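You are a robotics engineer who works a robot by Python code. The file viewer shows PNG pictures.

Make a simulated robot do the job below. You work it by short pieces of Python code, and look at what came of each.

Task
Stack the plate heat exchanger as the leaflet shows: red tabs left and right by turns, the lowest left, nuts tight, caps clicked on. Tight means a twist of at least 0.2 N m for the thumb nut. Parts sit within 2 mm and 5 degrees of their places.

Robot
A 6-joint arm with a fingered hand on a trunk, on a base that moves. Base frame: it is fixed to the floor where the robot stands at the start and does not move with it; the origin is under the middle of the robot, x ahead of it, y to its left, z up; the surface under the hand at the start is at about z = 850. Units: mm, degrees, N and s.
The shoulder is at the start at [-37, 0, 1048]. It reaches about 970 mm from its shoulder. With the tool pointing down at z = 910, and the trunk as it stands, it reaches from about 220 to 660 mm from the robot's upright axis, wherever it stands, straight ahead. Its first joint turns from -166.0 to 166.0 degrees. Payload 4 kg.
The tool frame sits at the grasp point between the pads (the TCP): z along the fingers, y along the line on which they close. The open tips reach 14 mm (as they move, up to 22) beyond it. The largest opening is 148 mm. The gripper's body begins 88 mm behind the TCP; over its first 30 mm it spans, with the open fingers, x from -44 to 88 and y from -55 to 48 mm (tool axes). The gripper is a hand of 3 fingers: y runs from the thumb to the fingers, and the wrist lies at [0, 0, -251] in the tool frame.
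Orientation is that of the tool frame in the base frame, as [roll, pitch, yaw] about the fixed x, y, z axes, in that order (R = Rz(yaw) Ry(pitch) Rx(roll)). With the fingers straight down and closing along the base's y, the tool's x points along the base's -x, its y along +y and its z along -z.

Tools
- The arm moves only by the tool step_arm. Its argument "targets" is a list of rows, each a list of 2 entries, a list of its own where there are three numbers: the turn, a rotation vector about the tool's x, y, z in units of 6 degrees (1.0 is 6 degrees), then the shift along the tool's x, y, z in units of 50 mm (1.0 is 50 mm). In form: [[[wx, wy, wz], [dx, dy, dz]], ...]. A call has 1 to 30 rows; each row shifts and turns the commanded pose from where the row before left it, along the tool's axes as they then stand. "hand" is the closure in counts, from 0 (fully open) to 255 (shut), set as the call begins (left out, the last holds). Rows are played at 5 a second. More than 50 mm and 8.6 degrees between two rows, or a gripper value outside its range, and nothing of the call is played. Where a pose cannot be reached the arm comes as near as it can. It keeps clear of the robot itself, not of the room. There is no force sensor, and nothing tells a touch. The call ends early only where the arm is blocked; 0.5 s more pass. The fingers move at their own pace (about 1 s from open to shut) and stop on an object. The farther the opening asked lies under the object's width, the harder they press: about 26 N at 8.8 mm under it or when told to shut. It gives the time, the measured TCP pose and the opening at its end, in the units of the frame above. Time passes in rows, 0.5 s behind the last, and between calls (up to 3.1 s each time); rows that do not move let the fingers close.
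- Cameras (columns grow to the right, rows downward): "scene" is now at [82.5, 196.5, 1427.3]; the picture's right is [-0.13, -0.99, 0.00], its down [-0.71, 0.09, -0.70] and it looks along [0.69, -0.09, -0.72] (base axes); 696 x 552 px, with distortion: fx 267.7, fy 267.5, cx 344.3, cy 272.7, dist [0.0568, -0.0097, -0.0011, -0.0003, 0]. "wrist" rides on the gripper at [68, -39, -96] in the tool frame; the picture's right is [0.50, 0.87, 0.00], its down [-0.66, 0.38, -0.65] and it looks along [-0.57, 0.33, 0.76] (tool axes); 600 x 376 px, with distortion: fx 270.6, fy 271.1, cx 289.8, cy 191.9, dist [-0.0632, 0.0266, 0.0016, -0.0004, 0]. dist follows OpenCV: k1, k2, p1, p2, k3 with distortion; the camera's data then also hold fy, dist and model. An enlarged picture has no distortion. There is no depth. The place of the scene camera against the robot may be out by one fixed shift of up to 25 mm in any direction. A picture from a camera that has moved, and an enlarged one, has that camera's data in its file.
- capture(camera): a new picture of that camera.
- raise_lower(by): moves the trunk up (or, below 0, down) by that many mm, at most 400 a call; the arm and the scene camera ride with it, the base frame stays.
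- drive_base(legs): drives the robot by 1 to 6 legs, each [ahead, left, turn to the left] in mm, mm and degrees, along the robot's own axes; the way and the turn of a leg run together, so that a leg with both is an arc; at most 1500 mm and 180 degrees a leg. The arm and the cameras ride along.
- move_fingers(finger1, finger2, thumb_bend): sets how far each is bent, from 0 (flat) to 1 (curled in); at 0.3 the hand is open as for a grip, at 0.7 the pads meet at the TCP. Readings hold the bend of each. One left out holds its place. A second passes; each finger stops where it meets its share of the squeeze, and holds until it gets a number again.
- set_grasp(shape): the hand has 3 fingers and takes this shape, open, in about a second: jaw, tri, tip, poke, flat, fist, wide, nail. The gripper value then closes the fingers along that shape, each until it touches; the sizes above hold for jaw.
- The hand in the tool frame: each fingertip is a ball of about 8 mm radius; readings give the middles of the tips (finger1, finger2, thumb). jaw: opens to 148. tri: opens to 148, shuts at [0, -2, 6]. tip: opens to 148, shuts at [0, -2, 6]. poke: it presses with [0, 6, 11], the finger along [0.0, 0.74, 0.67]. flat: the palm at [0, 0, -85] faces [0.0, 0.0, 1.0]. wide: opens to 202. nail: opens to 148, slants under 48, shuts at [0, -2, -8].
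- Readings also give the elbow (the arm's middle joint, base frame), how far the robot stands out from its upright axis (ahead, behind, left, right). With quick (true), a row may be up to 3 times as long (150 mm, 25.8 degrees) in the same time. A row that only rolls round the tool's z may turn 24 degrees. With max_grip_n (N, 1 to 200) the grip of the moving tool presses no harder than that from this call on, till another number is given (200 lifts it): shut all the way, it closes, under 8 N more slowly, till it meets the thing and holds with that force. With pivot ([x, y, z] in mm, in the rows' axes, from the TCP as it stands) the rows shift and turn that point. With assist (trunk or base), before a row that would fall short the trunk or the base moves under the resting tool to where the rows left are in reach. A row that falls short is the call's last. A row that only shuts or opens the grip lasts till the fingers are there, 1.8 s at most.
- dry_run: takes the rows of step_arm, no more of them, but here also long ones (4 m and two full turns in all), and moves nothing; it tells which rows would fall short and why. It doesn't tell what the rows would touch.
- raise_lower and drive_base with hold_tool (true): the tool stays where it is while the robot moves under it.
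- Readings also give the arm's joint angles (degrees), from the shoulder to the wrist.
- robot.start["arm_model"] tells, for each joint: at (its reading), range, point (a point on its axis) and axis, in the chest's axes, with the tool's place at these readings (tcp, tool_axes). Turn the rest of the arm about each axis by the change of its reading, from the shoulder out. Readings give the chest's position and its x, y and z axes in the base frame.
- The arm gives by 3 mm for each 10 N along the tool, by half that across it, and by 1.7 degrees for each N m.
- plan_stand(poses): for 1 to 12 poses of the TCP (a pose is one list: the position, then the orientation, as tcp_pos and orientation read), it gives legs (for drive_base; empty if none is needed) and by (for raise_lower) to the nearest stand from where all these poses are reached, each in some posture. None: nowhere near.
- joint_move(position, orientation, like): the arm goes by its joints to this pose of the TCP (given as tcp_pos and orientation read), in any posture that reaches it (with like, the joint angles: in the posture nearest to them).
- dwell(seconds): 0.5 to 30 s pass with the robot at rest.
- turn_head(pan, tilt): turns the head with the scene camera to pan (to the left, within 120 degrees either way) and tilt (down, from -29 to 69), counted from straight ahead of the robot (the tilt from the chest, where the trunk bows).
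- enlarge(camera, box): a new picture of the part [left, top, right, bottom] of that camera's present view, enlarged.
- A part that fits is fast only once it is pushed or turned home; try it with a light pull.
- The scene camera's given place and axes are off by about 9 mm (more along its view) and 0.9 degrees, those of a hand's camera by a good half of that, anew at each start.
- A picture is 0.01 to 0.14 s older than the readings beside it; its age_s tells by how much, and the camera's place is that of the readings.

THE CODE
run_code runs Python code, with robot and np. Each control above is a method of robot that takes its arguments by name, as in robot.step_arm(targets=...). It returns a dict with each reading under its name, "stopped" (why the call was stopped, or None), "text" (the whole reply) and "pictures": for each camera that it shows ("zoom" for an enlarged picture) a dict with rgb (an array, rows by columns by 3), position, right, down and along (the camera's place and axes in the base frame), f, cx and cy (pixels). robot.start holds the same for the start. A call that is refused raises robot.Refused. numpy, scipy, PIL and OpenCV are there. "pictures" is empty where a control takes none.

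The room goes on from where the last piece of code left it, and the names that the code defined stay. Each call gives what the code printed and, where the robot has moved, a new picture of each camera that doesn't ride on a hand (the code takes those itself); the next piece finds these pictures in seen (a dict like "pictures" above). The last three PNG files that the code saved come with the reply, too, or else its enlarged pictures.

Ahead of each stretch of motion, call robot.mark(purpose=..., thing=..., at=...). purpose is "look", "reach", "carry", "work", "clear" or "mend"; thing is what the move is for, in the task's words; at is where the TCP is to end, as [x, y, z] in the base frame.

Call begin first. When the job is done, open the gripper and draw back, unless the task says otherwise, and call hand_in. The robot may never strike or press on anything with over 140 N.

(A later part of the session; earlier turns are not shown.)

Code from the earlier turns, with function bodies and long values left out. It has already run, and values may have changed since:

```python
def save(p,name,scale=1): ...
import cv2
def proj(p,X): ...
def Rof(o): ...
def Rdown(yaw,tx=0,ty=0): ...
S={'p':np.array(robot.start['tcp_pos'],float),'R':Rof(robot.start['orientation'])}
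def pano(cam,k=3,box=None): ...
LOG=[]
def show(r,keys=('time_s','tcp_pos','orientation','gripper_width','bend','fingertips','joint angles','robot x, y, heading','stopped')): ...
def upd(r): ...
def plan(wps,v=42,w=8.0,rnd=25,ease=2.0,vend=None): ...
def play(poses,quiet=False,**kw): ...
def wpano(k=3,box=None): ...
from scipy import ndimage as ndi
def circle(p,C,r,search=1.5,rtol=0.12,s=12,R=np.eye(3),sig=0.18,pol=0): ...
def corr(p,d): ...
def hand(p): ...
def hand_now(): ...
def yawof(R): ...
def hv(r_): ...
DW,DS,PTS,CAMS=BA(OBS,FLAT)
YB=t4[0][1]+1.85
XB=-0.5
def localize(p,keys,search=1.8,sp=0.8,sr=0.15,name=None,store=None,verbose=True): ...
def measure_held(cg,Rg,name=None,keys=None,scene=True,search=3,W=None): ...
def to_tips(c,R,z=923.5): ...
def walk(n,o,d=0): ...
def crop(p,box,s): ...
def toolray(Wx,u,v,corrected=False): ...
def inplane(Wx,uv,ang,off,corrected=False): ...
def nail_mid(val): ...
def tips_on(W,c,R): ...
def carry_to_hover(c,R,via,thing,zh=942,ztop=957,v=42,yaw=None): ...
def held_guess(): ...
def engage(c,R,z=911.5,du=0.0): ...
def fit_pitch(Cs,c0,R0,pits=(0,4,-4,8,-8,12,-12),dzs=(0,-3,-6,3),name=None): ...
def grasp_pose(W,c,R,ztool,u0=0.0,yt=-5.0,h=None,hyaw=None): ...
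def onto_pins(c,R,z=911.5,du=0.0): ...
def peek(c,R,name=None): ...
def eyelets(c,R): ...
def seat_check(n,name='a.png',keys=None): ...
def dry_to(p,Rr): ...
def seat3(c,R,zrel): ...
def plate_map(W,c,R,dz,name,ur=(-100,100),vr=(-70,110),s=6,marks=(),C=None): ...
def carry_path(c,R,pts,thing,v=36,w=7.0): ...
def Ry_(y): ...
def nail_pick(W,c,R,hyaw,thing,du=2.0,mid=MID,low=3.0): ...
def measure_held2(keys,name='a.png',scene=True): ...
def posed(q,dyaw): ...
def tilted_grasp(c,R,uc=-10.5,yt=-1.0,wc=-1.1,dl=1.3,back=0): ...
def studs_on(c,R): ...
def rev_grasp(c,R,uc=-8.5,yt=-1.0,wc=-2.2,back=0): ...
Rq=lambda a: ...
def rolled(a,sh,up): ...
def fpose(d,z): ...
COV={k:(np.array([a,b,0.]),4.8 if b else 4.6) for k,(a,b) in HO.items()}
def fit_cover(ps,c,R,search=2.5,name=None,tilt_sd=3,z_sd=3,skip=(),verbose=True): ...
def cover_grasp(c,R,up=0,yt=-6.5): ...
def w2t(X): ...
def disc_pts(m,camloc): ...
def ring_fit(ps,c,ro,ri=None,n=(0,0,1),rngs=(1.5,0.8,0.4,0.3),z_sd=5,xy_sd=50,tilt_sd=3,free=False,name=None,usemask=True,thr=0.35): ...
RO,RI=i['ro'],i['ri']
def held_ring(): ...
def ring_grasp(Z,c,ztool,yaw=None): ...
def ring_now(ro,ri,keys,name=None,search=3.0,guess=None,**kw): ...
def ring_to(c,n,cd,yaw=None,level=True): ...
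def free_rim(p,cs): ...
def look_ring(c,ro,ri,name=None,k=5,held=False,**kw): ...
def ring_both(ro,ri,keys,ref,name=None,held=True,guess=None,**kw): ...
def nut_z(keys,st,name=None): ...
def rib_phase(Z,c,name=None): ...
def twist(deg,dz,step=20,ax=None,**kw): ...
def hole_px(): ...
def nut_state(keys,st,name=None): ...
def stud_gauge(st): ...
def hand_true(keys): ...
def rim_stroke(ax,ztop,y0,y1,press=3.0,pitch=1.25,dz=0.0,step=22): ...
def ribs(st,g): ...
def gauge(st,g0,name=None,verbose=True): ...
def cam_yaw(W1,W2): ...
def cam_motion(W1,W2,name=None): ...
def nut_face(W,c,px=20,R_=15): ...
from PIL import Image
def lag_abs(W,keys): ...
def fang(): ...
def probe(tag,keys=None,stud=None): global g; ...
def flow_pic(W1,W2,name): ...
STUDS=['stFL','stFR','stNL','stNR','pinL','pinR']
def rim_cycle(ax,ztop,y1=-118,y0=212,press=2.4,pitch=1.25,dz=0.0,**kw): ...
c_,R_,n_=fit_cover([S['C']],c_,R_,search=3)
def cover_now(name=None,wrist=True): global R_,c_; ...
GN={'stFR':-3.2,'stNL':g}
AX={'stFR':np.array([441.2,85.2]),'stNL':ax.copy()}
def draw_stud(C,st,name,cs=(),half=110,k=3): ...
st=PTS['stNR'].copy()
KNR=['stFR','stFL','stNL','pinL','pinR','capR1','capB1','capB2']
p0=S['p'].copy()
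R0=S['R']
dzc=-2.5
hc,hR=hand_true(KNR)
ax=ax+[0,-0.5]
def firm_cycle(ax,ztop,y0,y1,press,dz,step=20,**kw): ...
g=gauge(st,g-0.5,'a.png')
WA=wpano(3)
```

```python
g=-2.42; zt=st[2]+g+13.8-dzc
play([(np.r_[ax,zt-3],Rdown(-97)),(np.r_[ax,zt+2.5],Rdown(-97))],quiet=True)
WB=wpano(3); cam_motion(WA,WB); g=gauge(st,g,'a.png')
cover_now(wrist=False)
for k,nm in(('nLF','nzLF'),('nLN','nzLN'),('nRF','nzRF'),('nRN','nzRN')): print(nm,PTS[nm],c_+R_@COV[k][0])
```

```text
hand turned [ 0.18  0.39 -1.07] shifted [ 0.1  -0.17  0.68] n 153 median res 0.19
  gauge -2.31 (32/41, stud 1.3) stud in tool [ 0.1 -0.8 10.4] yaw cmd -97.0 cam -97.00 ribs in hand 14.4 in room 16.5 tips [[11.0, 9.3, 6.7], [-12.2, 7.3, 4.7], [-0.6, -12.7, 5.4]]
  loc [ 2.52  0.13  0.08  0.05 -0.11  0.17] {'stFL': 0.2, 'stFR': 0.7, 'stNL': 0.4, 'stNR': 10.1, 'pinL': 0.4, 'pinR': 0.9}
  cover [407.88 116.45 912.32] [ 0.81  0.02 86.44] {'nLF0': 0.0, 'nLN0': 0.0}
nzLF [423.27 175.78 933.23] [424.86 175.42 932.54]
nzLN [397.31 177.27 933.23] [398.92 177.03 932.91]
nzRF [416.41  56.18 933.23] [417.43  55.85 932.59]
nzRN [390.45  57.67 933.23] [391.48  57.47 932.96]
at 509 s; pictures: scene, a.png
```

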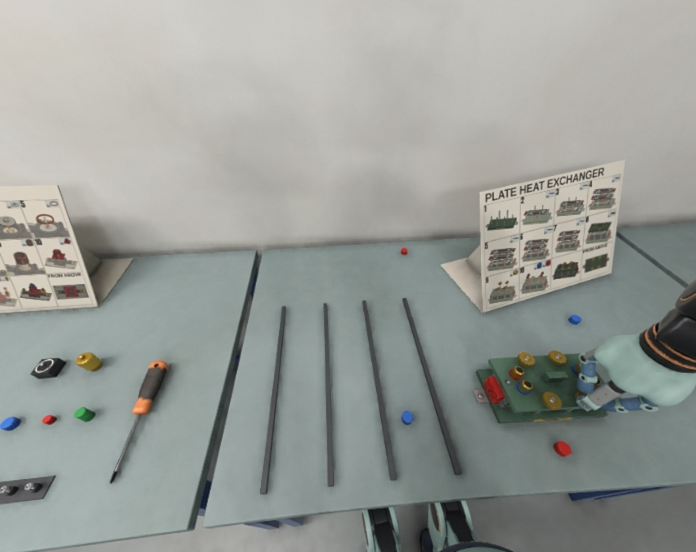

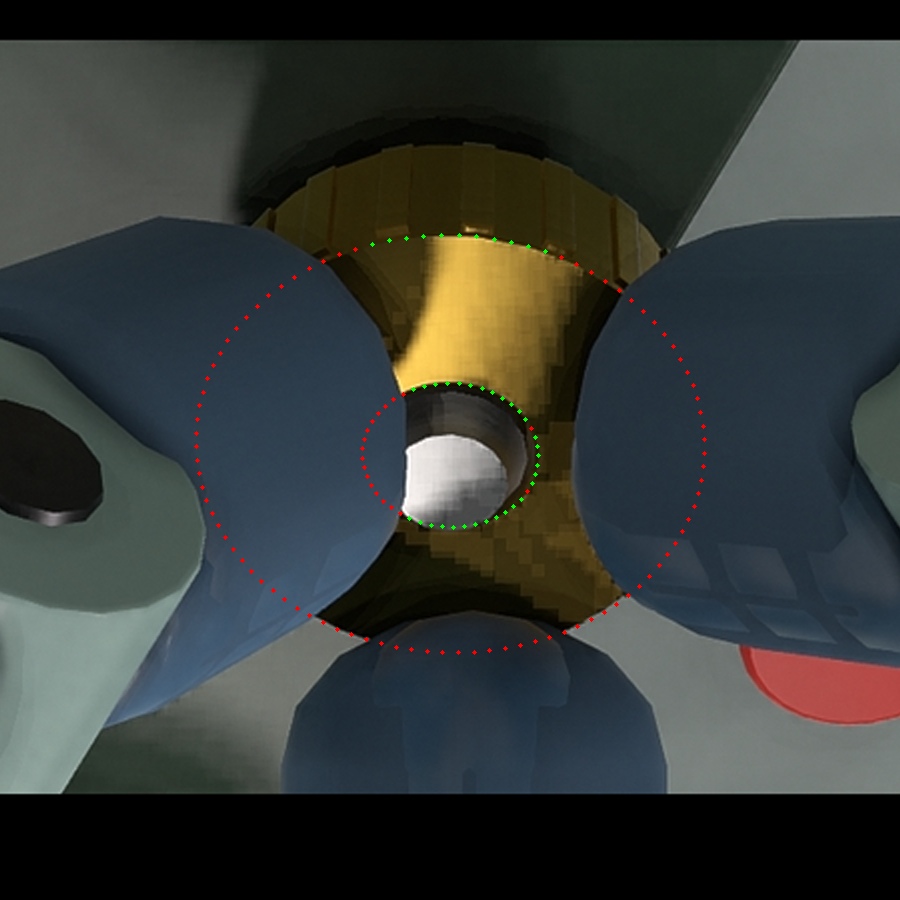

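```python
for L in LOG[-8:]:
    print(L['time_s'],'cmd',L['cp'].round(1),'read',L['tcp_pos'],(np.array(L['tcp_pos'])-L['cp']).round(1),L['joint angles'],L['chest position'],L['stopped'])
h=hand_now(); print(h[0],h[0]-S['p']); print(S['r']['text'])
KN=['stFR','stFL','stNL','pinL','pinR','capR1','capB2']
hc,hR=hand_true(KN); print('hand',hc-st,'cmd',S['p']-st); save(S['W'],'w_now.png',0.6)
```

```text
477.1 cmd [364.7  89.3 935.6] read [364.3, 89.3, 932.2] [-0.4 -0.  -3.4] [49.2, -1.4, 0.0, 132.9, 11.6, 42.1, -107.3] [102.5, 328.3, 1052.8] None
479.1 cmd [367.   88.8 951.7] read [368.0, 89.7, 949.3] [ 1.   0.9 -2.4] [49.6, -2.9, 0.0, 131.1, 11.4, 45.5, -170.1] [102.7, 328.5, 1052.8] None
482.5 cmd [366.3  89.4 943.8] read [366.9, 89.5, 942.2] [ 0.6  0.1 -1.6] [49.3, -2.1, 0.0, 131.7, 11.2, 44.1, 160.5] [102.3, 328.7, 1052.8] None
488.8 cmd [366.3  89.4 942.9] read [365.3, 90.2, 942.1] [-1.   0.8 -0.8] [49.6, -2.2, 0.0, 131.9, 11.8, 44.1, 159.0] [102.4, 328.9, 1052.8] None
495.1 cmd [366.3  89.4 941.7] read [365.7, 91.0, 939.5] [-0.6  1.6 -2.2] [49.4, -2.0, 0.0, 131.9, 11.6, 44.0, 159.3] [101.6, 328.7, 1052.9] None
501.4 cmd [366.3  89.4 940.6] read [365.6, 90.8, 940.0] [-0.7  1.4 -0.6] [49.1, -1.8, 0.0, 131.9, 11.2, 43.7, 160.1] [101.8, 329.1, 1052.9] None
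507.8 cmd [366.3  88.9 934.5] read [364.5, 90.0, 940.4] [-1.8  1.1  5.9] [49.5, -1.8, 0.0, 132.0, 11.5, 43.6, 129.5] [101.3, 330.9, 1052.6] None
508.7 cmd [366.3  88.9 945.9] read [364.7, 89.9, 940.9] [-1.6  1.  -5. ] [49.4, -1.9, 0.0, 131.8, 11.2, 44.1, 129.8] [103.5, 329.8, 1053.5] None
[365.29  88.27 939.9 ] [-0.98 -0.6  -6.01]
time_s: 508.7
tcp_pos: [364.7, 89.9, 940.9]
orientation: [179.8, 0.1, -97.0]
gripper_width: 13.6
shape: jaw
bend: [0.67, 0.67, 0.67]
fingertips: [[11.0, 9.3, 6.7], [-12.2, 7.3, 4.7], [-0.6, -12.7, 5.4]]
joint angles: [49.4, -1.9, 0.0, 131.8, 11.2, 44.1, 129.8]
elbow: [217.4, 308.2, 1413.2]
joints allow a turn about the tool's z of: [40.0, -300.0]
trunk travel left (down, up): [-199.0, 117.0]
robot x, y, heading: [170.1, 329.8, -0.1]
stands out: [260.0, 309.0, 344.0, 338.0]
chest position: [103.5, 329.8, 1053.5]
chest axes: [[0.9839, -0.003, -0.1789], [0.003, 1.0, -0.0001], [0.1789, -0.0004, 0.9839]]
head pan, tilt: [-7.3, 45.7]
  loc [-2.15 -0.52 -0.8  -0.    0.04  0.11] {'stFR': 1.0, 'stFL': 0.5, 'stNL': 0.4, 'pinR': 0.6, 'capB2': 3.8}
hand [-0.69  0.07 10.65] cmd [-1.7   0.19 16.38]
at 509 s; pictures: w_now.png
```

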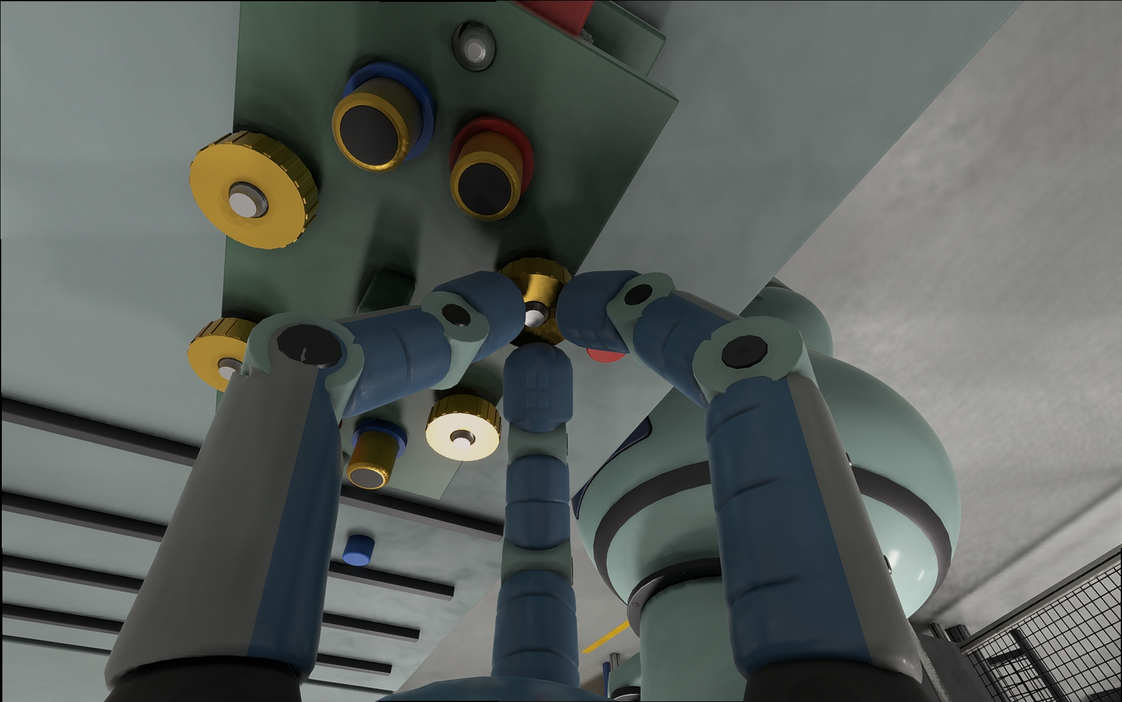

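```python
def nut_heights(keys,wrist=True,name='nuts.png'):
    Sp=pano('scene',6,[460,320,640,440]); CS=localize(corr(Sp,DS),STUDS,search=3.5,sp=2,sr=0.2,verbose=False); S['CS']=CS; out={}; ims=[];lb=[]
    for k in keys:
        res=[]
        for cn,C in(('scene',CS),('wrist',S['C']))[:2 if wrist else 1]:
            u,v=proj(C,PTS[k]); hh,ww=C['rgb'].shape[:2]
            if not(60<u<ww-60 and 60<v<hh-60): continue
            uv,Y,rr,v1,s1=circle(C,PTS[k],2.97,search=1.5,rtol=0.0,pol=-1); uv,Y,rr,v1,s1=circle(C,Y,2.97,search=0.5,rtol=0.0,pol=-1); best=None
            for g_ in np.arange(-4.5,-1.4,0.25):
                a=ring_fit([C],Y+[0,0,g_],RO,RI,rngs=(0.35,),z_sd=0.5,xy_sd=0.02,tilt_sd=0.05)
                if best is None or a[2]['inl']>best[2]['inl']: best=a
            a=ring_fit([C],np.r_[Y[:2],best[0][2]],RO,RI,rngs=(0.3,0.2),z_sd=1,xy_sd=0.01,tilt_sd=0.05)
            res.append('%s %.2f (%d/%d, stud %.1f)'%(cn,a[0][2]-Y[2],a[2]['inl'],a[2]['n'],s1))
            ims.append(cv2.resize(draw_stud(C,Y,'',[(a[0],13),(a[0],4.5),(Y,2.97)],half=100 if cn=='scene' else 130,k=3),(480,480),interpolation=cv2.INTER_AREA))
        print(k,res)
    while len(ims)%3: ims.append(np.zeros((480,480,3),np.uint8))
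    Image.fromarray(np.vstack([np.hstack(ims[i:i+3]) for i in range(0,len(ims),3)])).save(name)
nut_heights(['stFR','stFL','stNL'])
c_,R_,n_=fit_cover([S['CS'],S['C']],c_,R_,search=3)
```

```text
stFR ['scene -3.14 (91/134, stud 0.8)', 'wrist -3.05 (119/137, stud 1.3)']
stFL ['scene -2.63 (106/142, stud 0.9)', 'wrist -2.58 (72/85, stud 0.8)']
stNL ['scene -2.40 (98/138, stud 0.9)', 'wrist -2.26 (131/132, stud 1.1)']
  cover [408.24 116.71 912.44] [ 0.45 -0.11 86.7 ] {'nLF0': 0.4, 'nLN0': 0.2, 'nLN1': 0.3, 'nRF1': 0.3, 'nRN1': 0.3}
at 509 s; pictures: nuts.png
```

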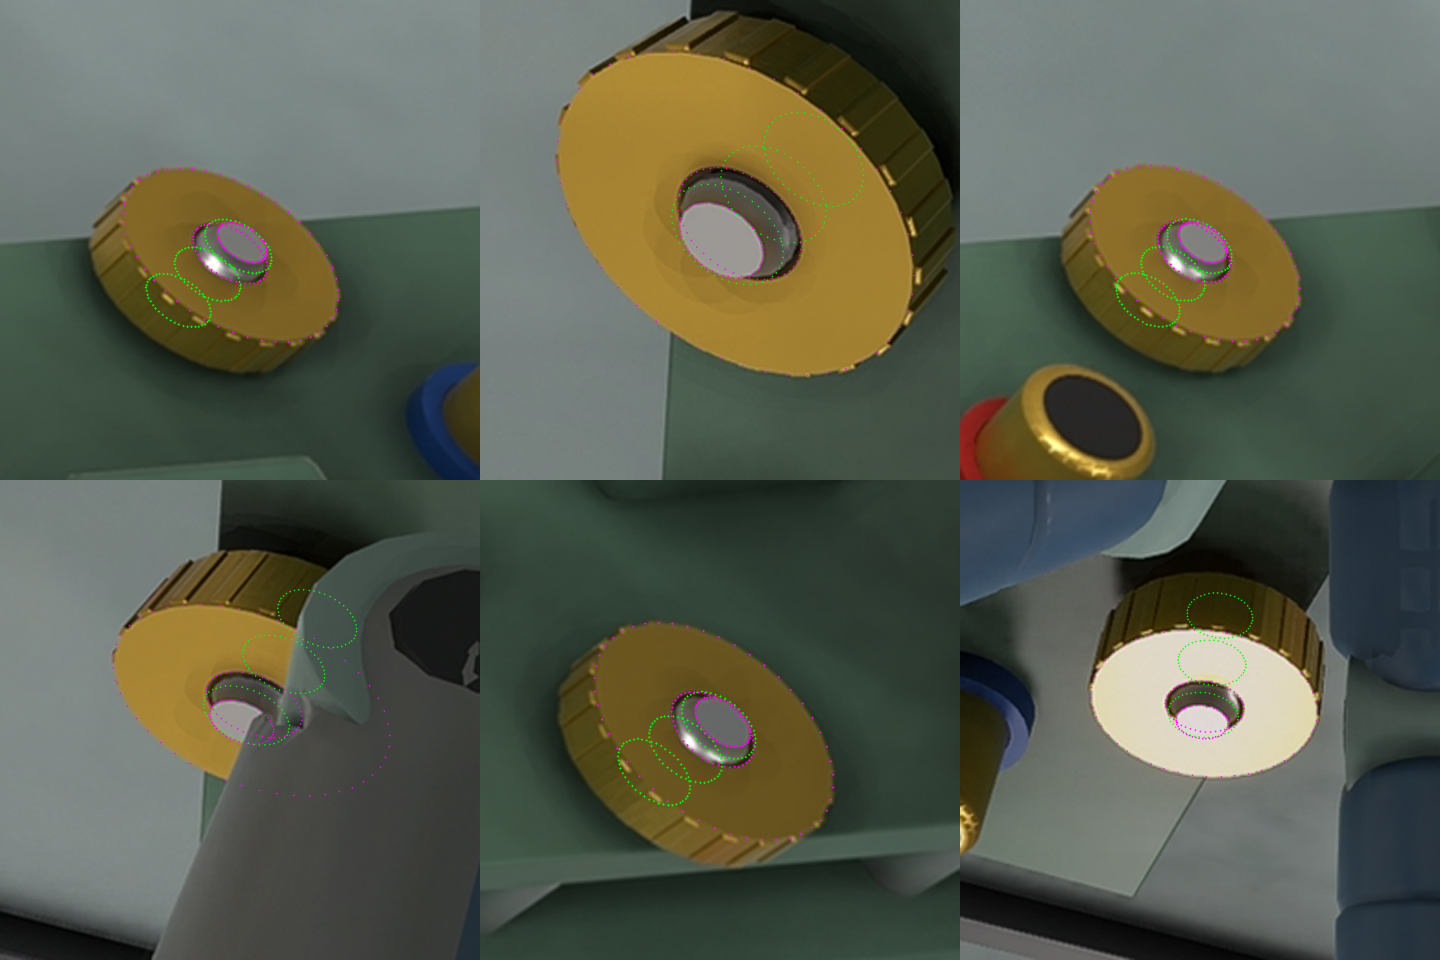

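```python
for k,nm in(('nLF','nzLF'),('nLN','nzLN'),('nRF','nzRF'),('nRN','nzRN')): PTS[nm]=c_+R_@COV[k][0]
NZ=['nzLF','nzLN','nzRF','nzRN']; KA=STUDS+NZ+['capR1','capB1']
g=-2.35; ax=ax+[0.5,0]
robot.mark(purpose='work',thing='fourth thumb nut',at=[*map(float,st[:2]),930.])
z0=S['p'][2]
play([(np.r_[ax,z0+1.5],Rdown(-93)),(np.r_[ax,z0-3],Rdown(-89))],hand=hv(23.5),max_grip_n=200,quiet=True); S['yaw']=-89
hc,hR=hand_true(KA); print('hand',hc-st,'cmd',S['p']-st,fang()); save(S['W'],'w_now.png',0.6)
```

```text
loc [-1.82 -2.13 -2.02 -0.01 -0.   -0.04] {'stFL': 28.0, 'stFR': 1.1, 'stNL': 0.3, 'stNR': 0.4, 'pinL': 1.2, 'pinR': 0.9, 'nzLF': 37.0, 'nzLN': 0.3, 'nzRF': 0.3, 'nzRN': 0.4, 'capR1': 1.2}
hand [ 1.25 -0.54  9.48] cmd [-1.2   0.19 13.38] (array([ 31., 149., -90.]), array([22.6, 23.8, 24.1]))
at 510 s; pictures: scene, w_now.png
```

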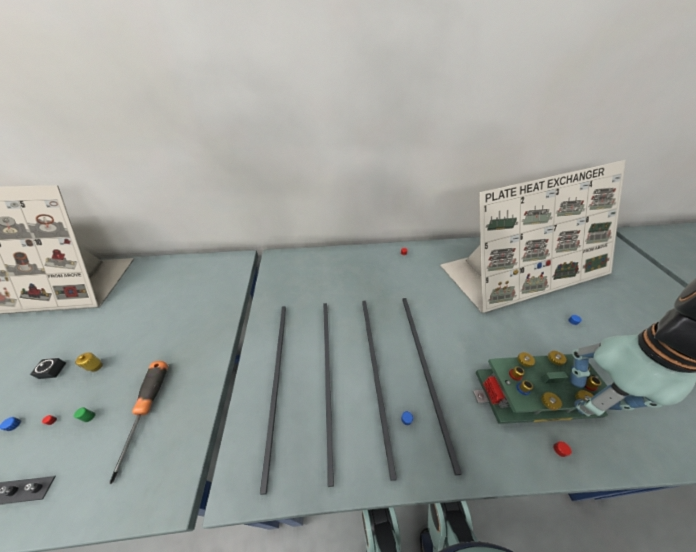

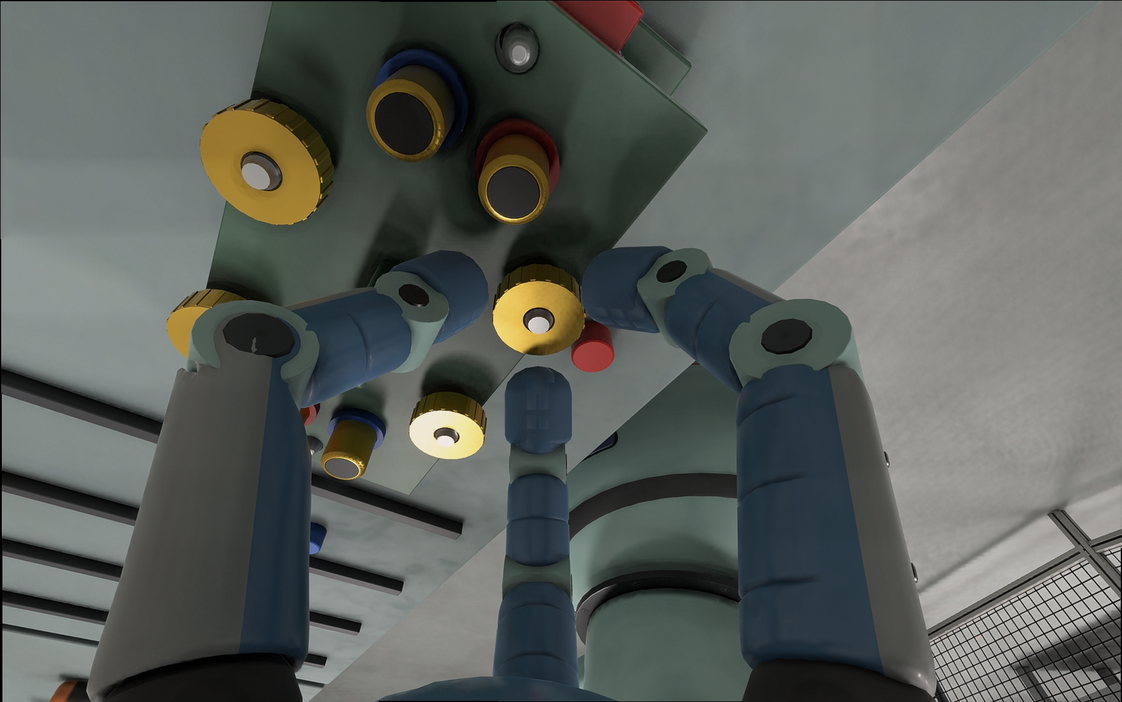

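```python
ax=st[:2]+[-2.3,0.7]; P=np.r_[ax,st[2]+4.3]; REC=[]
play([(P+[0,0,4],Rdown(-90)),(P,Rdown(-90))],quiet=True); probe('down',KA,st)
r=robot.step_arm(targets=[[[0,0,0],[0,0,0]]]*3,hand=255,max_grip_n=200); upd(r); probe('shut',KA,st)
play([(P,Rdown(y)) for y in(-96,-102)],quiet=True); probe('turn',KA,st)
play([(P,Rdown(y)) for y in(-108,-114)],quiet=True); probe('turn',KA,st); S['yaw']=-114
Image.fromarray(cv2.resize(np.vstack([a['strip'] for a in REC]),None,fx=2,fy=3)).save('strips.png'); save(REC[-1]['W'],'w_now.png',0.6)
```

```text
down     yaw -90.0 lag -0.47 hand-stud [-0.1 -0.3  0.7] gauge -2.38 ribs hand 9.6 room 0.2 fingers [ 28. 149. -90.] [24.3 24.6 24.1]
shut     yaw -90.0 lag -0.63 hand-stud [ 0.  -0.5 -0.7] gauge -2.51 ribs hand 10.1 room 0.7 fingers [ 32. 147. -93.] [16.8 16.8 16.8]
turn     yaw -102.0 lag -0.35 hand-stud [-0.2  0.2 -0.5] gauge -2.32 ribs hand 15.3 room 12.2 fingers [ 28. 142. -93.] [16.8 17.1 18. ]
turn     yaw -114.0 lag -0.58 hand-stud [-0.5  0.2 -0.2] gauge -2.55 ribs hand 16.1 room 0.6 fingers [ 29. 147. -91.] [16.8 16.  17.3]
at 514 s; pictures: scene, strips.png, w_now.png
```

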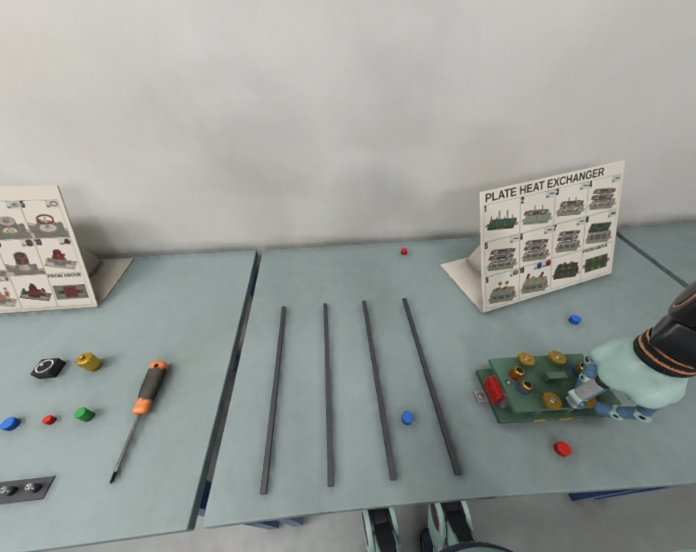

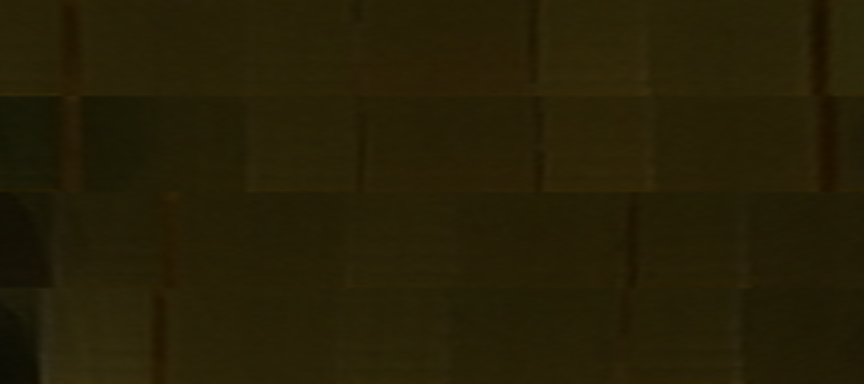

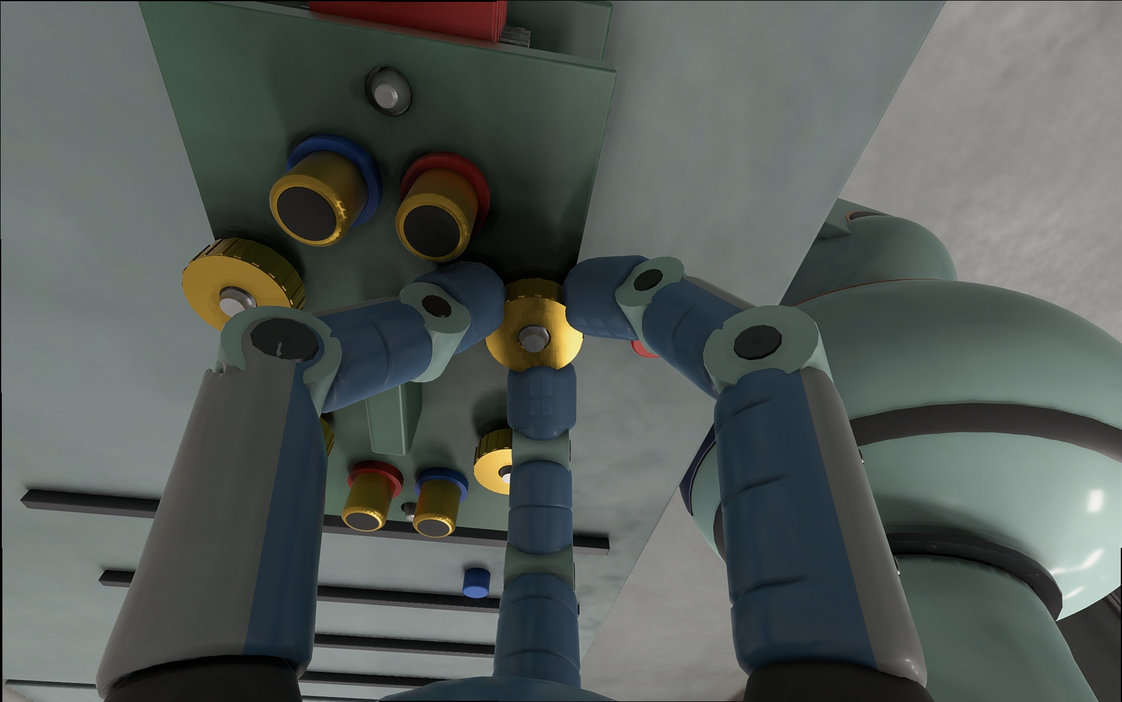

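```python
WA=REC[-1]['W']; rA=S['r']; hA=hand_now()
r=robot.step_arm(targets=[[[0,0,0],[0,0,0]]],hand=hv(23),max_grip_n=200); upd(r); probe('open',KA,st); hB=hand_now()
cam_motion(WA,REC[-1]['W']); print(rA['orientation'],r['orientation'],rA['joint angles'],r['joint angles'],yawof(hA[1]),yawof(hB[1]))
for L in LOG[-75:]:
    if 370<L['time_s']<394 or L['time_s']>500: print(L['time_s'],round(yawof(L['cR']),1),round(yawof(Rof(L['orientation']))-yawof(L['cR']),2),L['joint angles'][0],L['joint angles'][4],round(L['joint angles'][-1]+yawof(L['cR']),1),L['gripper_width'])
```

```text
open     yaw -114.0 lag -0.57 hand-stud [-0.5  0.1  1.2] gauge -2.59 ribs hand 15.8 room 0.2 fingers [ 28. 151. -90.] [23.7 22.7 23.2]
  hand turned [-0.03 -0.04  0.01] shifted [-0.01 -0.12  1.58] n 94 median res 0.25
[-180.0, 0.1, -114.5] [-180.0, 0.1, -114.5] [49.3, -0.7, 0.0, 132.8, 12.2, 41.8, 146.4] [49.3, -0.8, 0.0, 132.7, 12.1, 42.0, 146.4] -114.55811004907429 -114.50930599039512
370.5 -14.0 0.1 41.0 9.4 42.9 17.6
371.5 -14.0 -0.3 40.7 9.8 42.8 31.3
372.4 -14.0 -0.3 40.8 9.8 42.7 21.6
373.7 -24.0 -0.1 40.7 9.7 42.7 21.9
374.5 -34.0 0.0 40.7 9.6 42.7 21.9
375.3 -44.0 -0.1 40.8 9.6 42.7 22.0
376.7 -44.0 -0.2 40.8 9.6 42.8 28.0
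378.3 -14.0 -0.4 40.9 9.7 42.8 27.5
380.1 -14.0 -0.3 40.8 9.7 42.9 24.5
381.2 -44.0 -0.2 40.8 9.5 42.7 24.4
382.7 -44.0 -0.2 40.8 9.6 42.7 28.8
383.6 -14.0 -0.0 40.7 9.5 42.8 26.2
384.7 -14.0 -0.2 40.7 9.5 42.9 25.4
385.4 -21.5 -0.2 40.6 9.4 43.0 25.3
386.1 -29.0 -0.1 40.8 9.9 42.3 25.1
386.7 -36.5 -0.0 40.7 9.7 42.7 25.1
387.4 -44.0 -0.1 40.7 9.6 42.9 25.2
388.0 -44.0 -0.1 40.7 9.6 42.9 27.8
388.8 -14.0 -0.2 40.8 9.7 42.7 28.4
389.7 -14.0 -0.2 40.8 9.7 42.7 25.2
390.3 -20.0 -0.1 40.8 9.6 42.6 25.2
390.8 -26.0 0.1 40.8 9.6 42.5 25.2
391.4 -32.0 0.3 40.8 9.6 42.3 25.2
392.0 -38.0 0.3 41.0 9.9 42.0 25.2
392.6 -44.0 0.2 40.9 9.9 42.1 25.3
393.7 -35.0 -0.2 41.4 9.4 42.8 28.2
501.4 -127.0 0.1 49.1 11.2 33.1 13.9
507.8 -97.0 0.0 49.5 11.5 32.5 14.3
508.7 -97.0 0.0 49.4 11.2 32.8 13.6
509.6 -89.0 -0.7 49.4 11.6 33.2 30.8
510.2 -90.0 -0.6 49.2 12.0 32.7 30.6
512.1 -90.0 -0.6 49.3 12.0 32.6 20.6
513.0 -102.0 -0.3 49.2 12.1 32.3 20.5
513.9 -114.0 -0.5 49.3 12.2 32.4 21.0
515.7 -114.0 -0.5 49.3 12.1 32.4 30.3
at 516 s; pictures: scene, 5016_zoom.png, 5017_zoom.png, 5018_zoom.png
```

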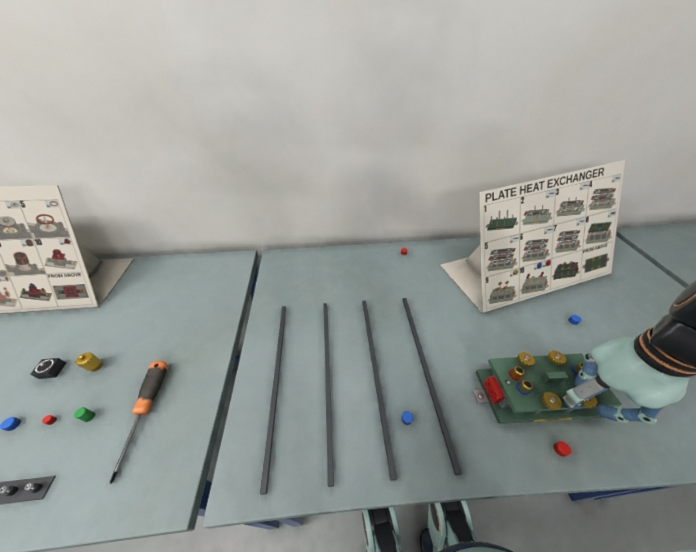

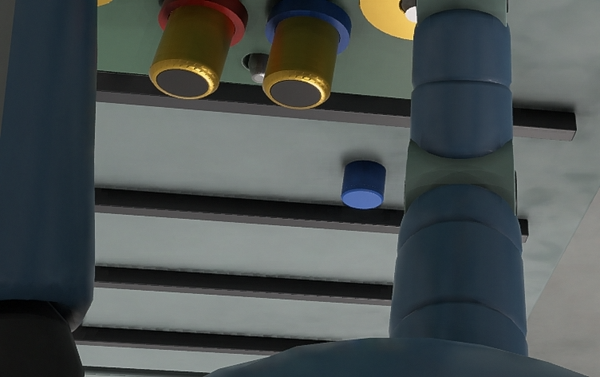

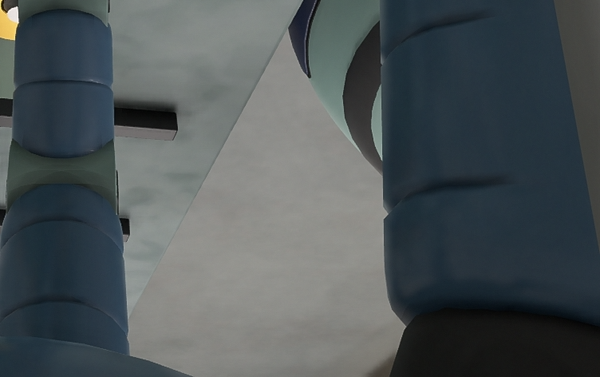

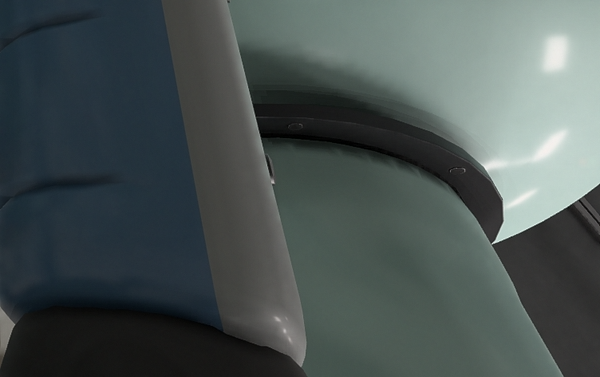

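```python
def rib_now(stud):
    global g
    g=gauge(stud,g,verbose=False); return S['rib'][0],S['rib'][1]
def side_stroke(P,stud,y0,y1,keys,opn=23,pics=True):
    """open, wind back to y0, shut, turn to y1 in two halves; ribs and lag after each"""
    ya=S['yaw']
    if abs(ya-y0)>1:
        shut=np.linalg.norm(S['tips'][:,:2],axis=1).mean()<20
        play(([(P,Rdown(ya))] if shut else [])+[(P,Rdown(y)) for y in np.linspace(ya,y0,3)[1:]],quick=True,quiet=True,hand=hv(opn),max_grip_n=200)
    play([(P,Rdown(y0))]*2,quiet=True,hand=255,max_grip_n=200); out=[]
    def rec(y):
        h,rm=rib_now(stud); r=S['r']; out.append((h,rm,r['joint angles'][-1]+y,yawof(S['mR'])-yawof(S['R']),g,S['rib'][2]))
    rec(y0); ys=np.linspace(y0,y1,5)
    for a in(ys[1:3],ys[3:]):
        play([(P,Rdown(y)) for y in a],quiet=True); rec(a[-1])
    S['yaw']=y1; half=(y0-y1)/2
    tn=[((out[i][1]-out[i+1][1]+2.2)%18)-2.2 for i in(0,1)]
    print('t %.1f nut turned %.1f + %.1f of %.1f each | j7 %s | yaw err %s | gauge %s | room %.1f'%(S['r']['time_s'],*tn,half,[round(o[2],1) for o in out],[round(o[3],1) for o in out],[round(float(o[4]),2) for o in out],out[-1][1]),*fang())
    S['strips']=S.get('strips',[])[-9:]+[o[5] for o in out]; return tn
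def strips(): 
    im=np.vstack(S['strips']).astype(float); Image.fromarray(cv2.resize(np.clip(im*130/np.median(im[...,0]),0,255).astype(np.uint8),None,fx=2,fy=2)).save('strips.png')
robot.mark(purpose='work',thing='fourth thumb nut',at=[*map(float,st[:2]),930.])
for k in range(2): side_stroke(P,st,-89,-116,KA)
strips()
```

```text
t 519.4 nut turned 1.9 + 1.0 of 13.5 each | j7 [32.8, np.float64(32.7), np.float64(32.4)] | yaw err [np.float64(-0.4), np.float64(-0.2), np.float64(-0.6)] | gauge [-2.4, -2.4, -2.74] | room 15.1 [ 22. 147. -91.] [15.8 16.8 17.3]
t 524.5 nut turned 11.1 + 15.0 of 13.5 each | j7 [32.5, np.float64(32.4), np.float64(32.6)] | yaw err [np.float64(-0.4), np.float64(-0.2), np.float64(-0.2)] | gauge [-2.52, -2.63, -2.54] | room 12.4 [ 31. 143. -90.] [16.2 16.  18.6]
at 524 s; pictures: scene, strips.png
```

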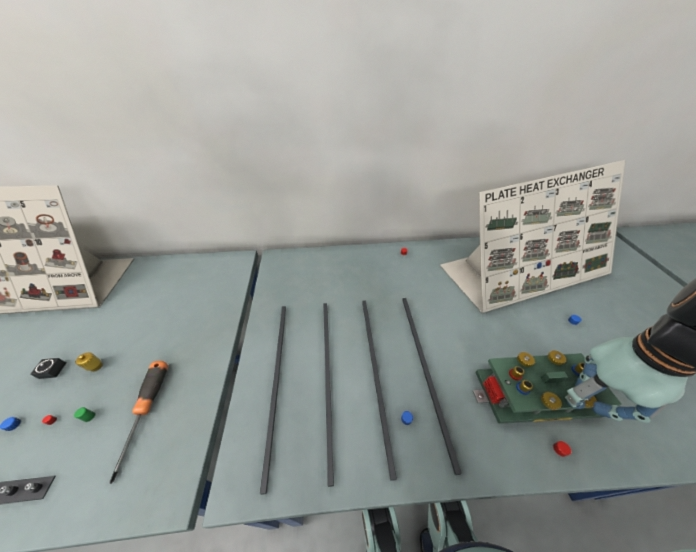

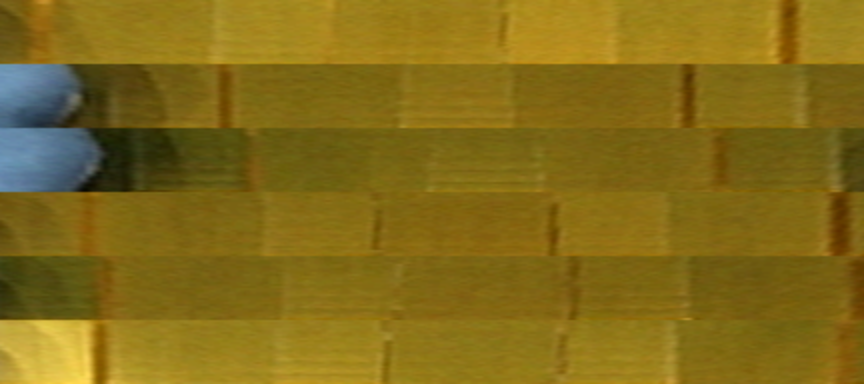

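```python
def strip_phase(im):
    a=np.arange(-27,27,0.125); f=im.astype(float); blue=ndi.maximum_filter1d((f[...,2]>0.8*f[...,0]).mean(0)>0.1,25)
    L=np.log(f[...,:2].mean(-1)+10).mean(0); L=ndi.gaussian_filter1d(L,1.2); dark=np.clip(ndi.grey_closing(L,size=21)-L,0,None); gr=np.abs(np.gradient(ndi.gaussian_filter1d(L,1.5)))
    dark=np.sqrt(ndi.maximum_filter1d(dark,5)); gr=np.sqrt(ndi.maximum_filter1d(gr,5)); dark[blue]=np.nan; gr[blue]=np.nan; ph=np.arange(0,18,0.1); sc=[]
    for p in ph:
        rb=p+18*np.arange(-2,2); sg=np.sign(rb); k=np.abs(rb)>6
        d=np.interp((rb-sg*(3.1+0.012*np.abs(rb)))[k],a,dark,left=np.nan,right=np.nan); e=np.interp(np.r_[rb-3.15,rb+3.15],a,gr,left=np.nan,right=np.nan)
        sc.append(np.nanmean(d)/np.nanmean(dark)+np.nanmean(e)/np.nanmean(gr))
    sc=ndi.gaussian_filter1d(np.nan_to_num(sc),2,mode='wrap'); return ph[np.argmax(sc)]
import warnings; warnings.filterwarnings('ignore')
print([round(strip_phase(s),1) for s in S['strips']],[round(strip_phase(a['strip']),1) for a in REC])
_ribs0=ribs
def ribs(st,g):
    p,pb,im=_ribs0(st,g); q=strip_phase(im); return q,(pb+q-p)%18,im
```

```text
[np.float64(7.6), np.float64(1.5), np.float64(3.1), np.float64(11.0), np.float64(12.1), np.float64(11.8)] [np.float64(9.6), np.float64(10.0), np.float64(15.8), np.float64(15.4), np.float64(15.7)]
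at 524 s; pictures: none, as the robot has not moved
```

```python
robot.mark(purpose='work',thing='fourth thumb nut',at=[*map(float,st[:2]),930.])
for k in range(3):
    tn=side_stroke(P,st,-89,-116,KA)
    if tn[1]<7: break
strips(); probe('end',KA,st); S['C']=localize(corr(REC[-1]['W'],DW),STUDS,search=3.5,sp=2,sr=0.5); cover_now()
```

```text
t 530.5 nut turned 0.5 + 13.2 of 13.5 each | j7 [33.0, np.float64(32.4), np.float64(32.5)] | yaw err [np.float64(-0.5), np.float64(-0.4), np.float64(-0.5)] | gauge [-2.77, -2.47, -2.71] | room 16.8 [ 27. 144. -91.] [15.5 16.5 17. ]
t 534.9 nut turned 3.3 + 14.9 of 13.5 each | j7 [32.8, np.float64(32.6), np.float64(32.5)] | yaw err [np.float64(-0.7), np.float64(-0.5), np.float64(-0.4)] | gauge [-2.63, -2.77, -2.63] | room 14.8 [ 24. 148. -93.] [18.4 15.5 17.7]
t 539.0 nut turned 0.9 + 14.4 of 13.5 each | j7 [32.7, np.float64(31.9), np.float64(32.0)] | yaw err [np.float64(-0.6), np.float64(-0.1), np.float64(0.0)] | gauge [-2.84, -2.7, -2.94] | room 0.4 [ 31. 142. -88.] [19.  15.4 16.9]
end      yaw -116.0 lag 0.65 hand-stud [ 0.9  1.4 -0.1] gauge -2.93 ribs hand 16.9 room 0.4 fingers [ 31. 142. -88.] [19.  15.4 16.9]
  loc [-1.2  -1.33  0.32  0.12  0.04 -0.59] {'stFR': 0.3, 'stNR': 0.3, 'pinL': 8.3, 'pinR': 0.3}
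  loc [ 0.82  0.24  0.28  0.01 -0.01  0.04] {'stFL': 0.2, 'stFR': 0.1, 'stNL': 0.4, 'pinL': 0.6, 'pinR': 5.7}
  cover [408.38 116.58 912.33] [-0.26 -0.04 86.37] {'nLF0': 1.2, 'nLN0': 1.2, 'hL1': 1.9, 'nLF1': 0.4, 'nLN1': 0.5, 'nRF1': 0.3, 'nRN1': 0.4}
at 539 s; pictures: scene, strips.png
```

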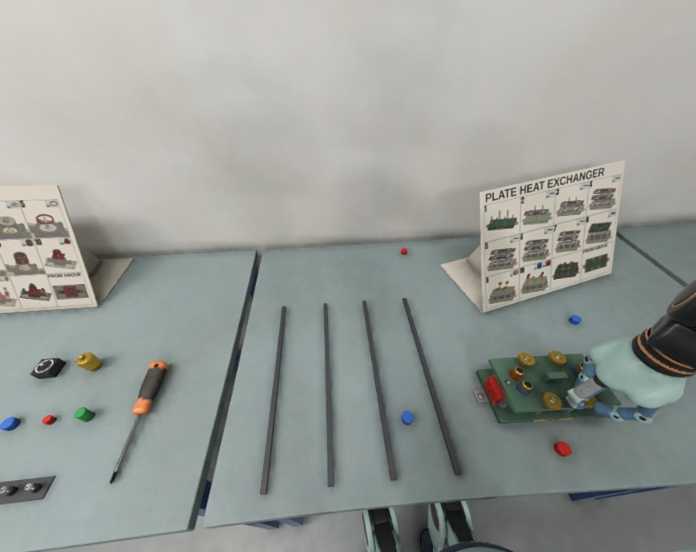

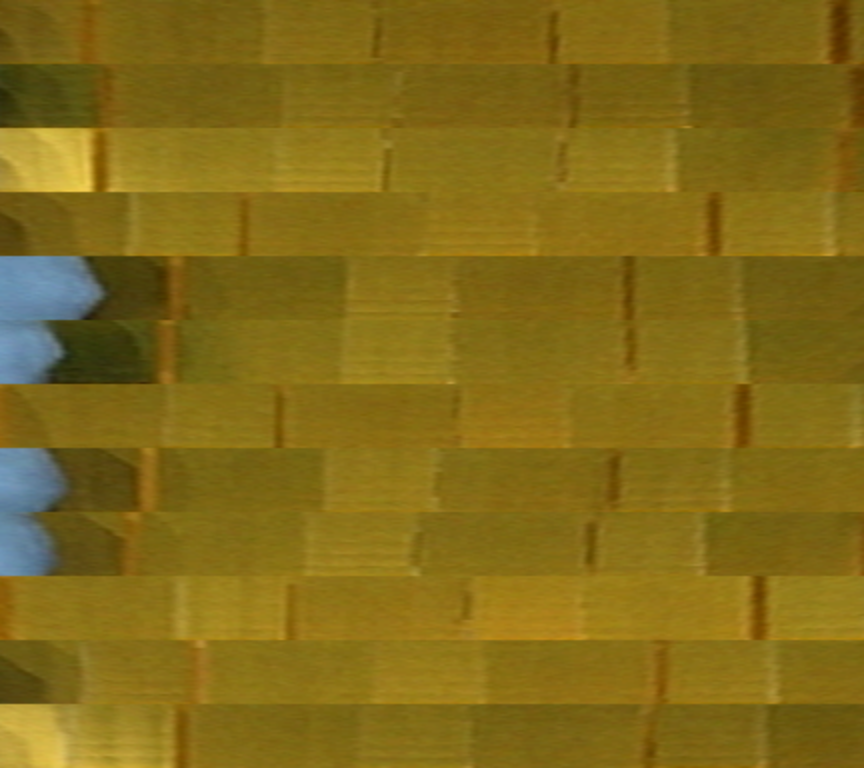

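```python
tn=side_stroke(P,st,-89,-116,KA); strips(); probe('end',KA,st); cam_motion(REC[-2]['W'],REC[-1]['W']); save(REC[-1]['W'],'w_now.png',0.6)
```

```text
t 544.0 nut turned 0.2 + 11.6 of 13.5 each | j7 [32.7, np.float64(32.5), np.float64(32.3)] | yaw err [np.float64(-0.6), np.float64(-0.4), np.float64(-0.2)] | gauge [-2.66, -2.83, -2.85] | room 5.7 [ 22. 148. -91.] [17.  17.3 16.9]
end      yaw -116.0 lag -0.03 hand-stud [ 0.5 -0.9  0.4] gauge -2.85 ribs hand 4.5 room 5.7 fingers [ 22. 148. -91.] [17.  17.3 16.9]
  hand turned [-0.02  0.18 -0.81] shifted [-0.43 -2.01  0.37] n 78 median res 0.39
at 544 s; pictures: scene, strips.png, w_now.png
```

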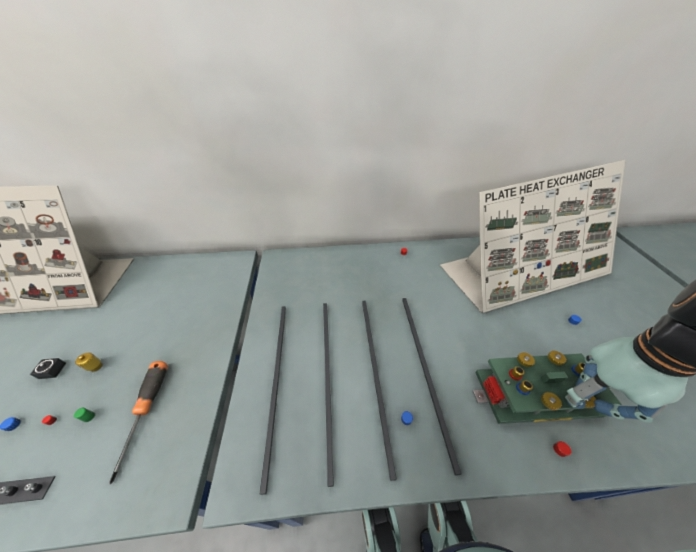

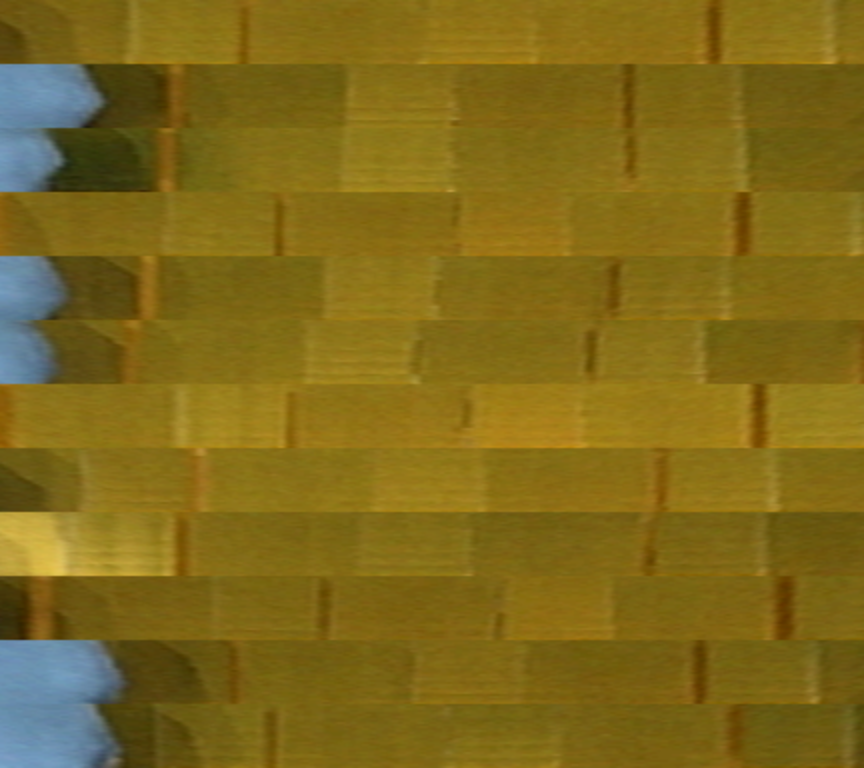

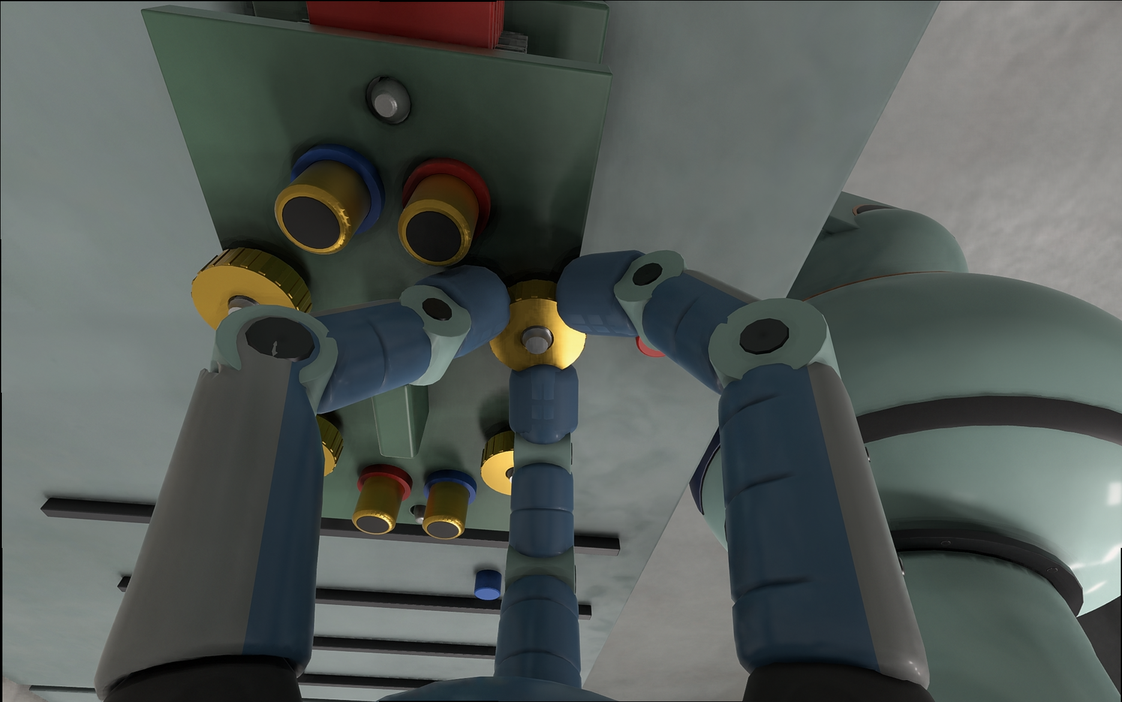

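```python
D=np.array([[b,np.hypot(*t[:2]),t[2]] for L in LOG if 'bend' in L for b,t in zip(L['bend'],L['fingertips']) if L.get('shape')!='nail'])
for b in np.arange(0.1,0.72,0.05):
    k=np.abs(D[:,0]-b)<0.011
    if k.any(): print(round(b,2),D[k,1:].mean(0).round(1),k.sum())
GN['stNR']=-2.8; OFF=np.array([2.3,-0.7,-3.2])   # true minus commanded, near the unit
stF=PTS['stFL']; hov=stF+[0,0,33]-OFF
robot.mark(purpose='reach',thing='third thumb nut',at=[*map(float,stF+[0,0,33])])
play([(P,Rdown(-116))],hand=hv(23),max_grip_n=200,quiet=True) if False else None
ps=[(P,Rdown(-115))]+plan([(P+[0,0,30],Rdown(-108),14),(hov+[-20,-14,1],Rdown(-25)),(hov,Rdown(8))],v=26,w=20)
play(ps,hand=hv(24),max_grip_n=200,quick=True); S['yaw']=8
r=robot.move_fingers(finger2=0.05); upd(r); show(r)
st=stF.copy(); hc,hR=hand_true(KA); print('hand',hc-st,'cmd',S['p']-st); save(S['W'],'w_now.png',0.6)
```

```text
0.3 [81.   5.6] 38
0.35 [71.3  6.6] 39
0.4 [63.7  5.9] 27
0.45 [54.6  5.8] 23
0.5 [42.4  5. ] 19
0.55 [35.1  6.1] 44
0.6 [26.2  6.1] 32
0.65 [17.   5.2] 225
0.7 [6.5 5.2] 9
time_s: 547.2 | tcp_pos: [446.2, 144.2, 962.8] | orientation: [179.9, 0.1, 7.3] | gripper_width: 32.1 | bend: [0.62, 0.62, 0.61] | fingertips: [[21.1, 11.8, 5.8], [-19.1, 12.3, 4.4], [-0.3, -24.6, 6.2]] | joint angles: [33.3, -2.2, 0.0, 125.2, 7.5, 48.6, 44.7] | robot x, y, heading: [170.1, 329.8, -0.1] | stopped: None
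   err [ 1.39 -0.68 -2.93] [-0.1 -0.1  0.7]
time_s: 548.5 | tcp_pos: [446.1, 144.3, 962.9] | orientation: [179.9, 0.1, 7.3] | gripper_width: 26.3 | bend: [0.62, 0.3, 0.61] | fingertips: [[21.1, 11.8, 5.8], [-71.5, 41.6, 2.6], [-0.3, -24.6, 6.2]] | joint angles: [33.3, -2.2, 0.0, 125.2, 7.5, 48.6, 44.7] | robot x, y, heading: [170.1, 329.8, -0.1] | stopped: None
  loc [-0.76 -0.72 -1.8  -0.02  0.09  0.11] {'stFL': 0.2, 'stFR': 0.3, 'stNL': 0.6, 'stNR': 0.4, 'pinL': 0.6, 'pinR': 9.2, 'nzLF': 16.6, 'nzRF': 0.2, 'nzRN': 0.4, 'capR1': 13.7, 'capB1': 0.2}
hand [ 0.14  0.38 32.98] cmd [-2.3  0.7 36.2]
at 548 s; pictures: scene, w_now.png
```

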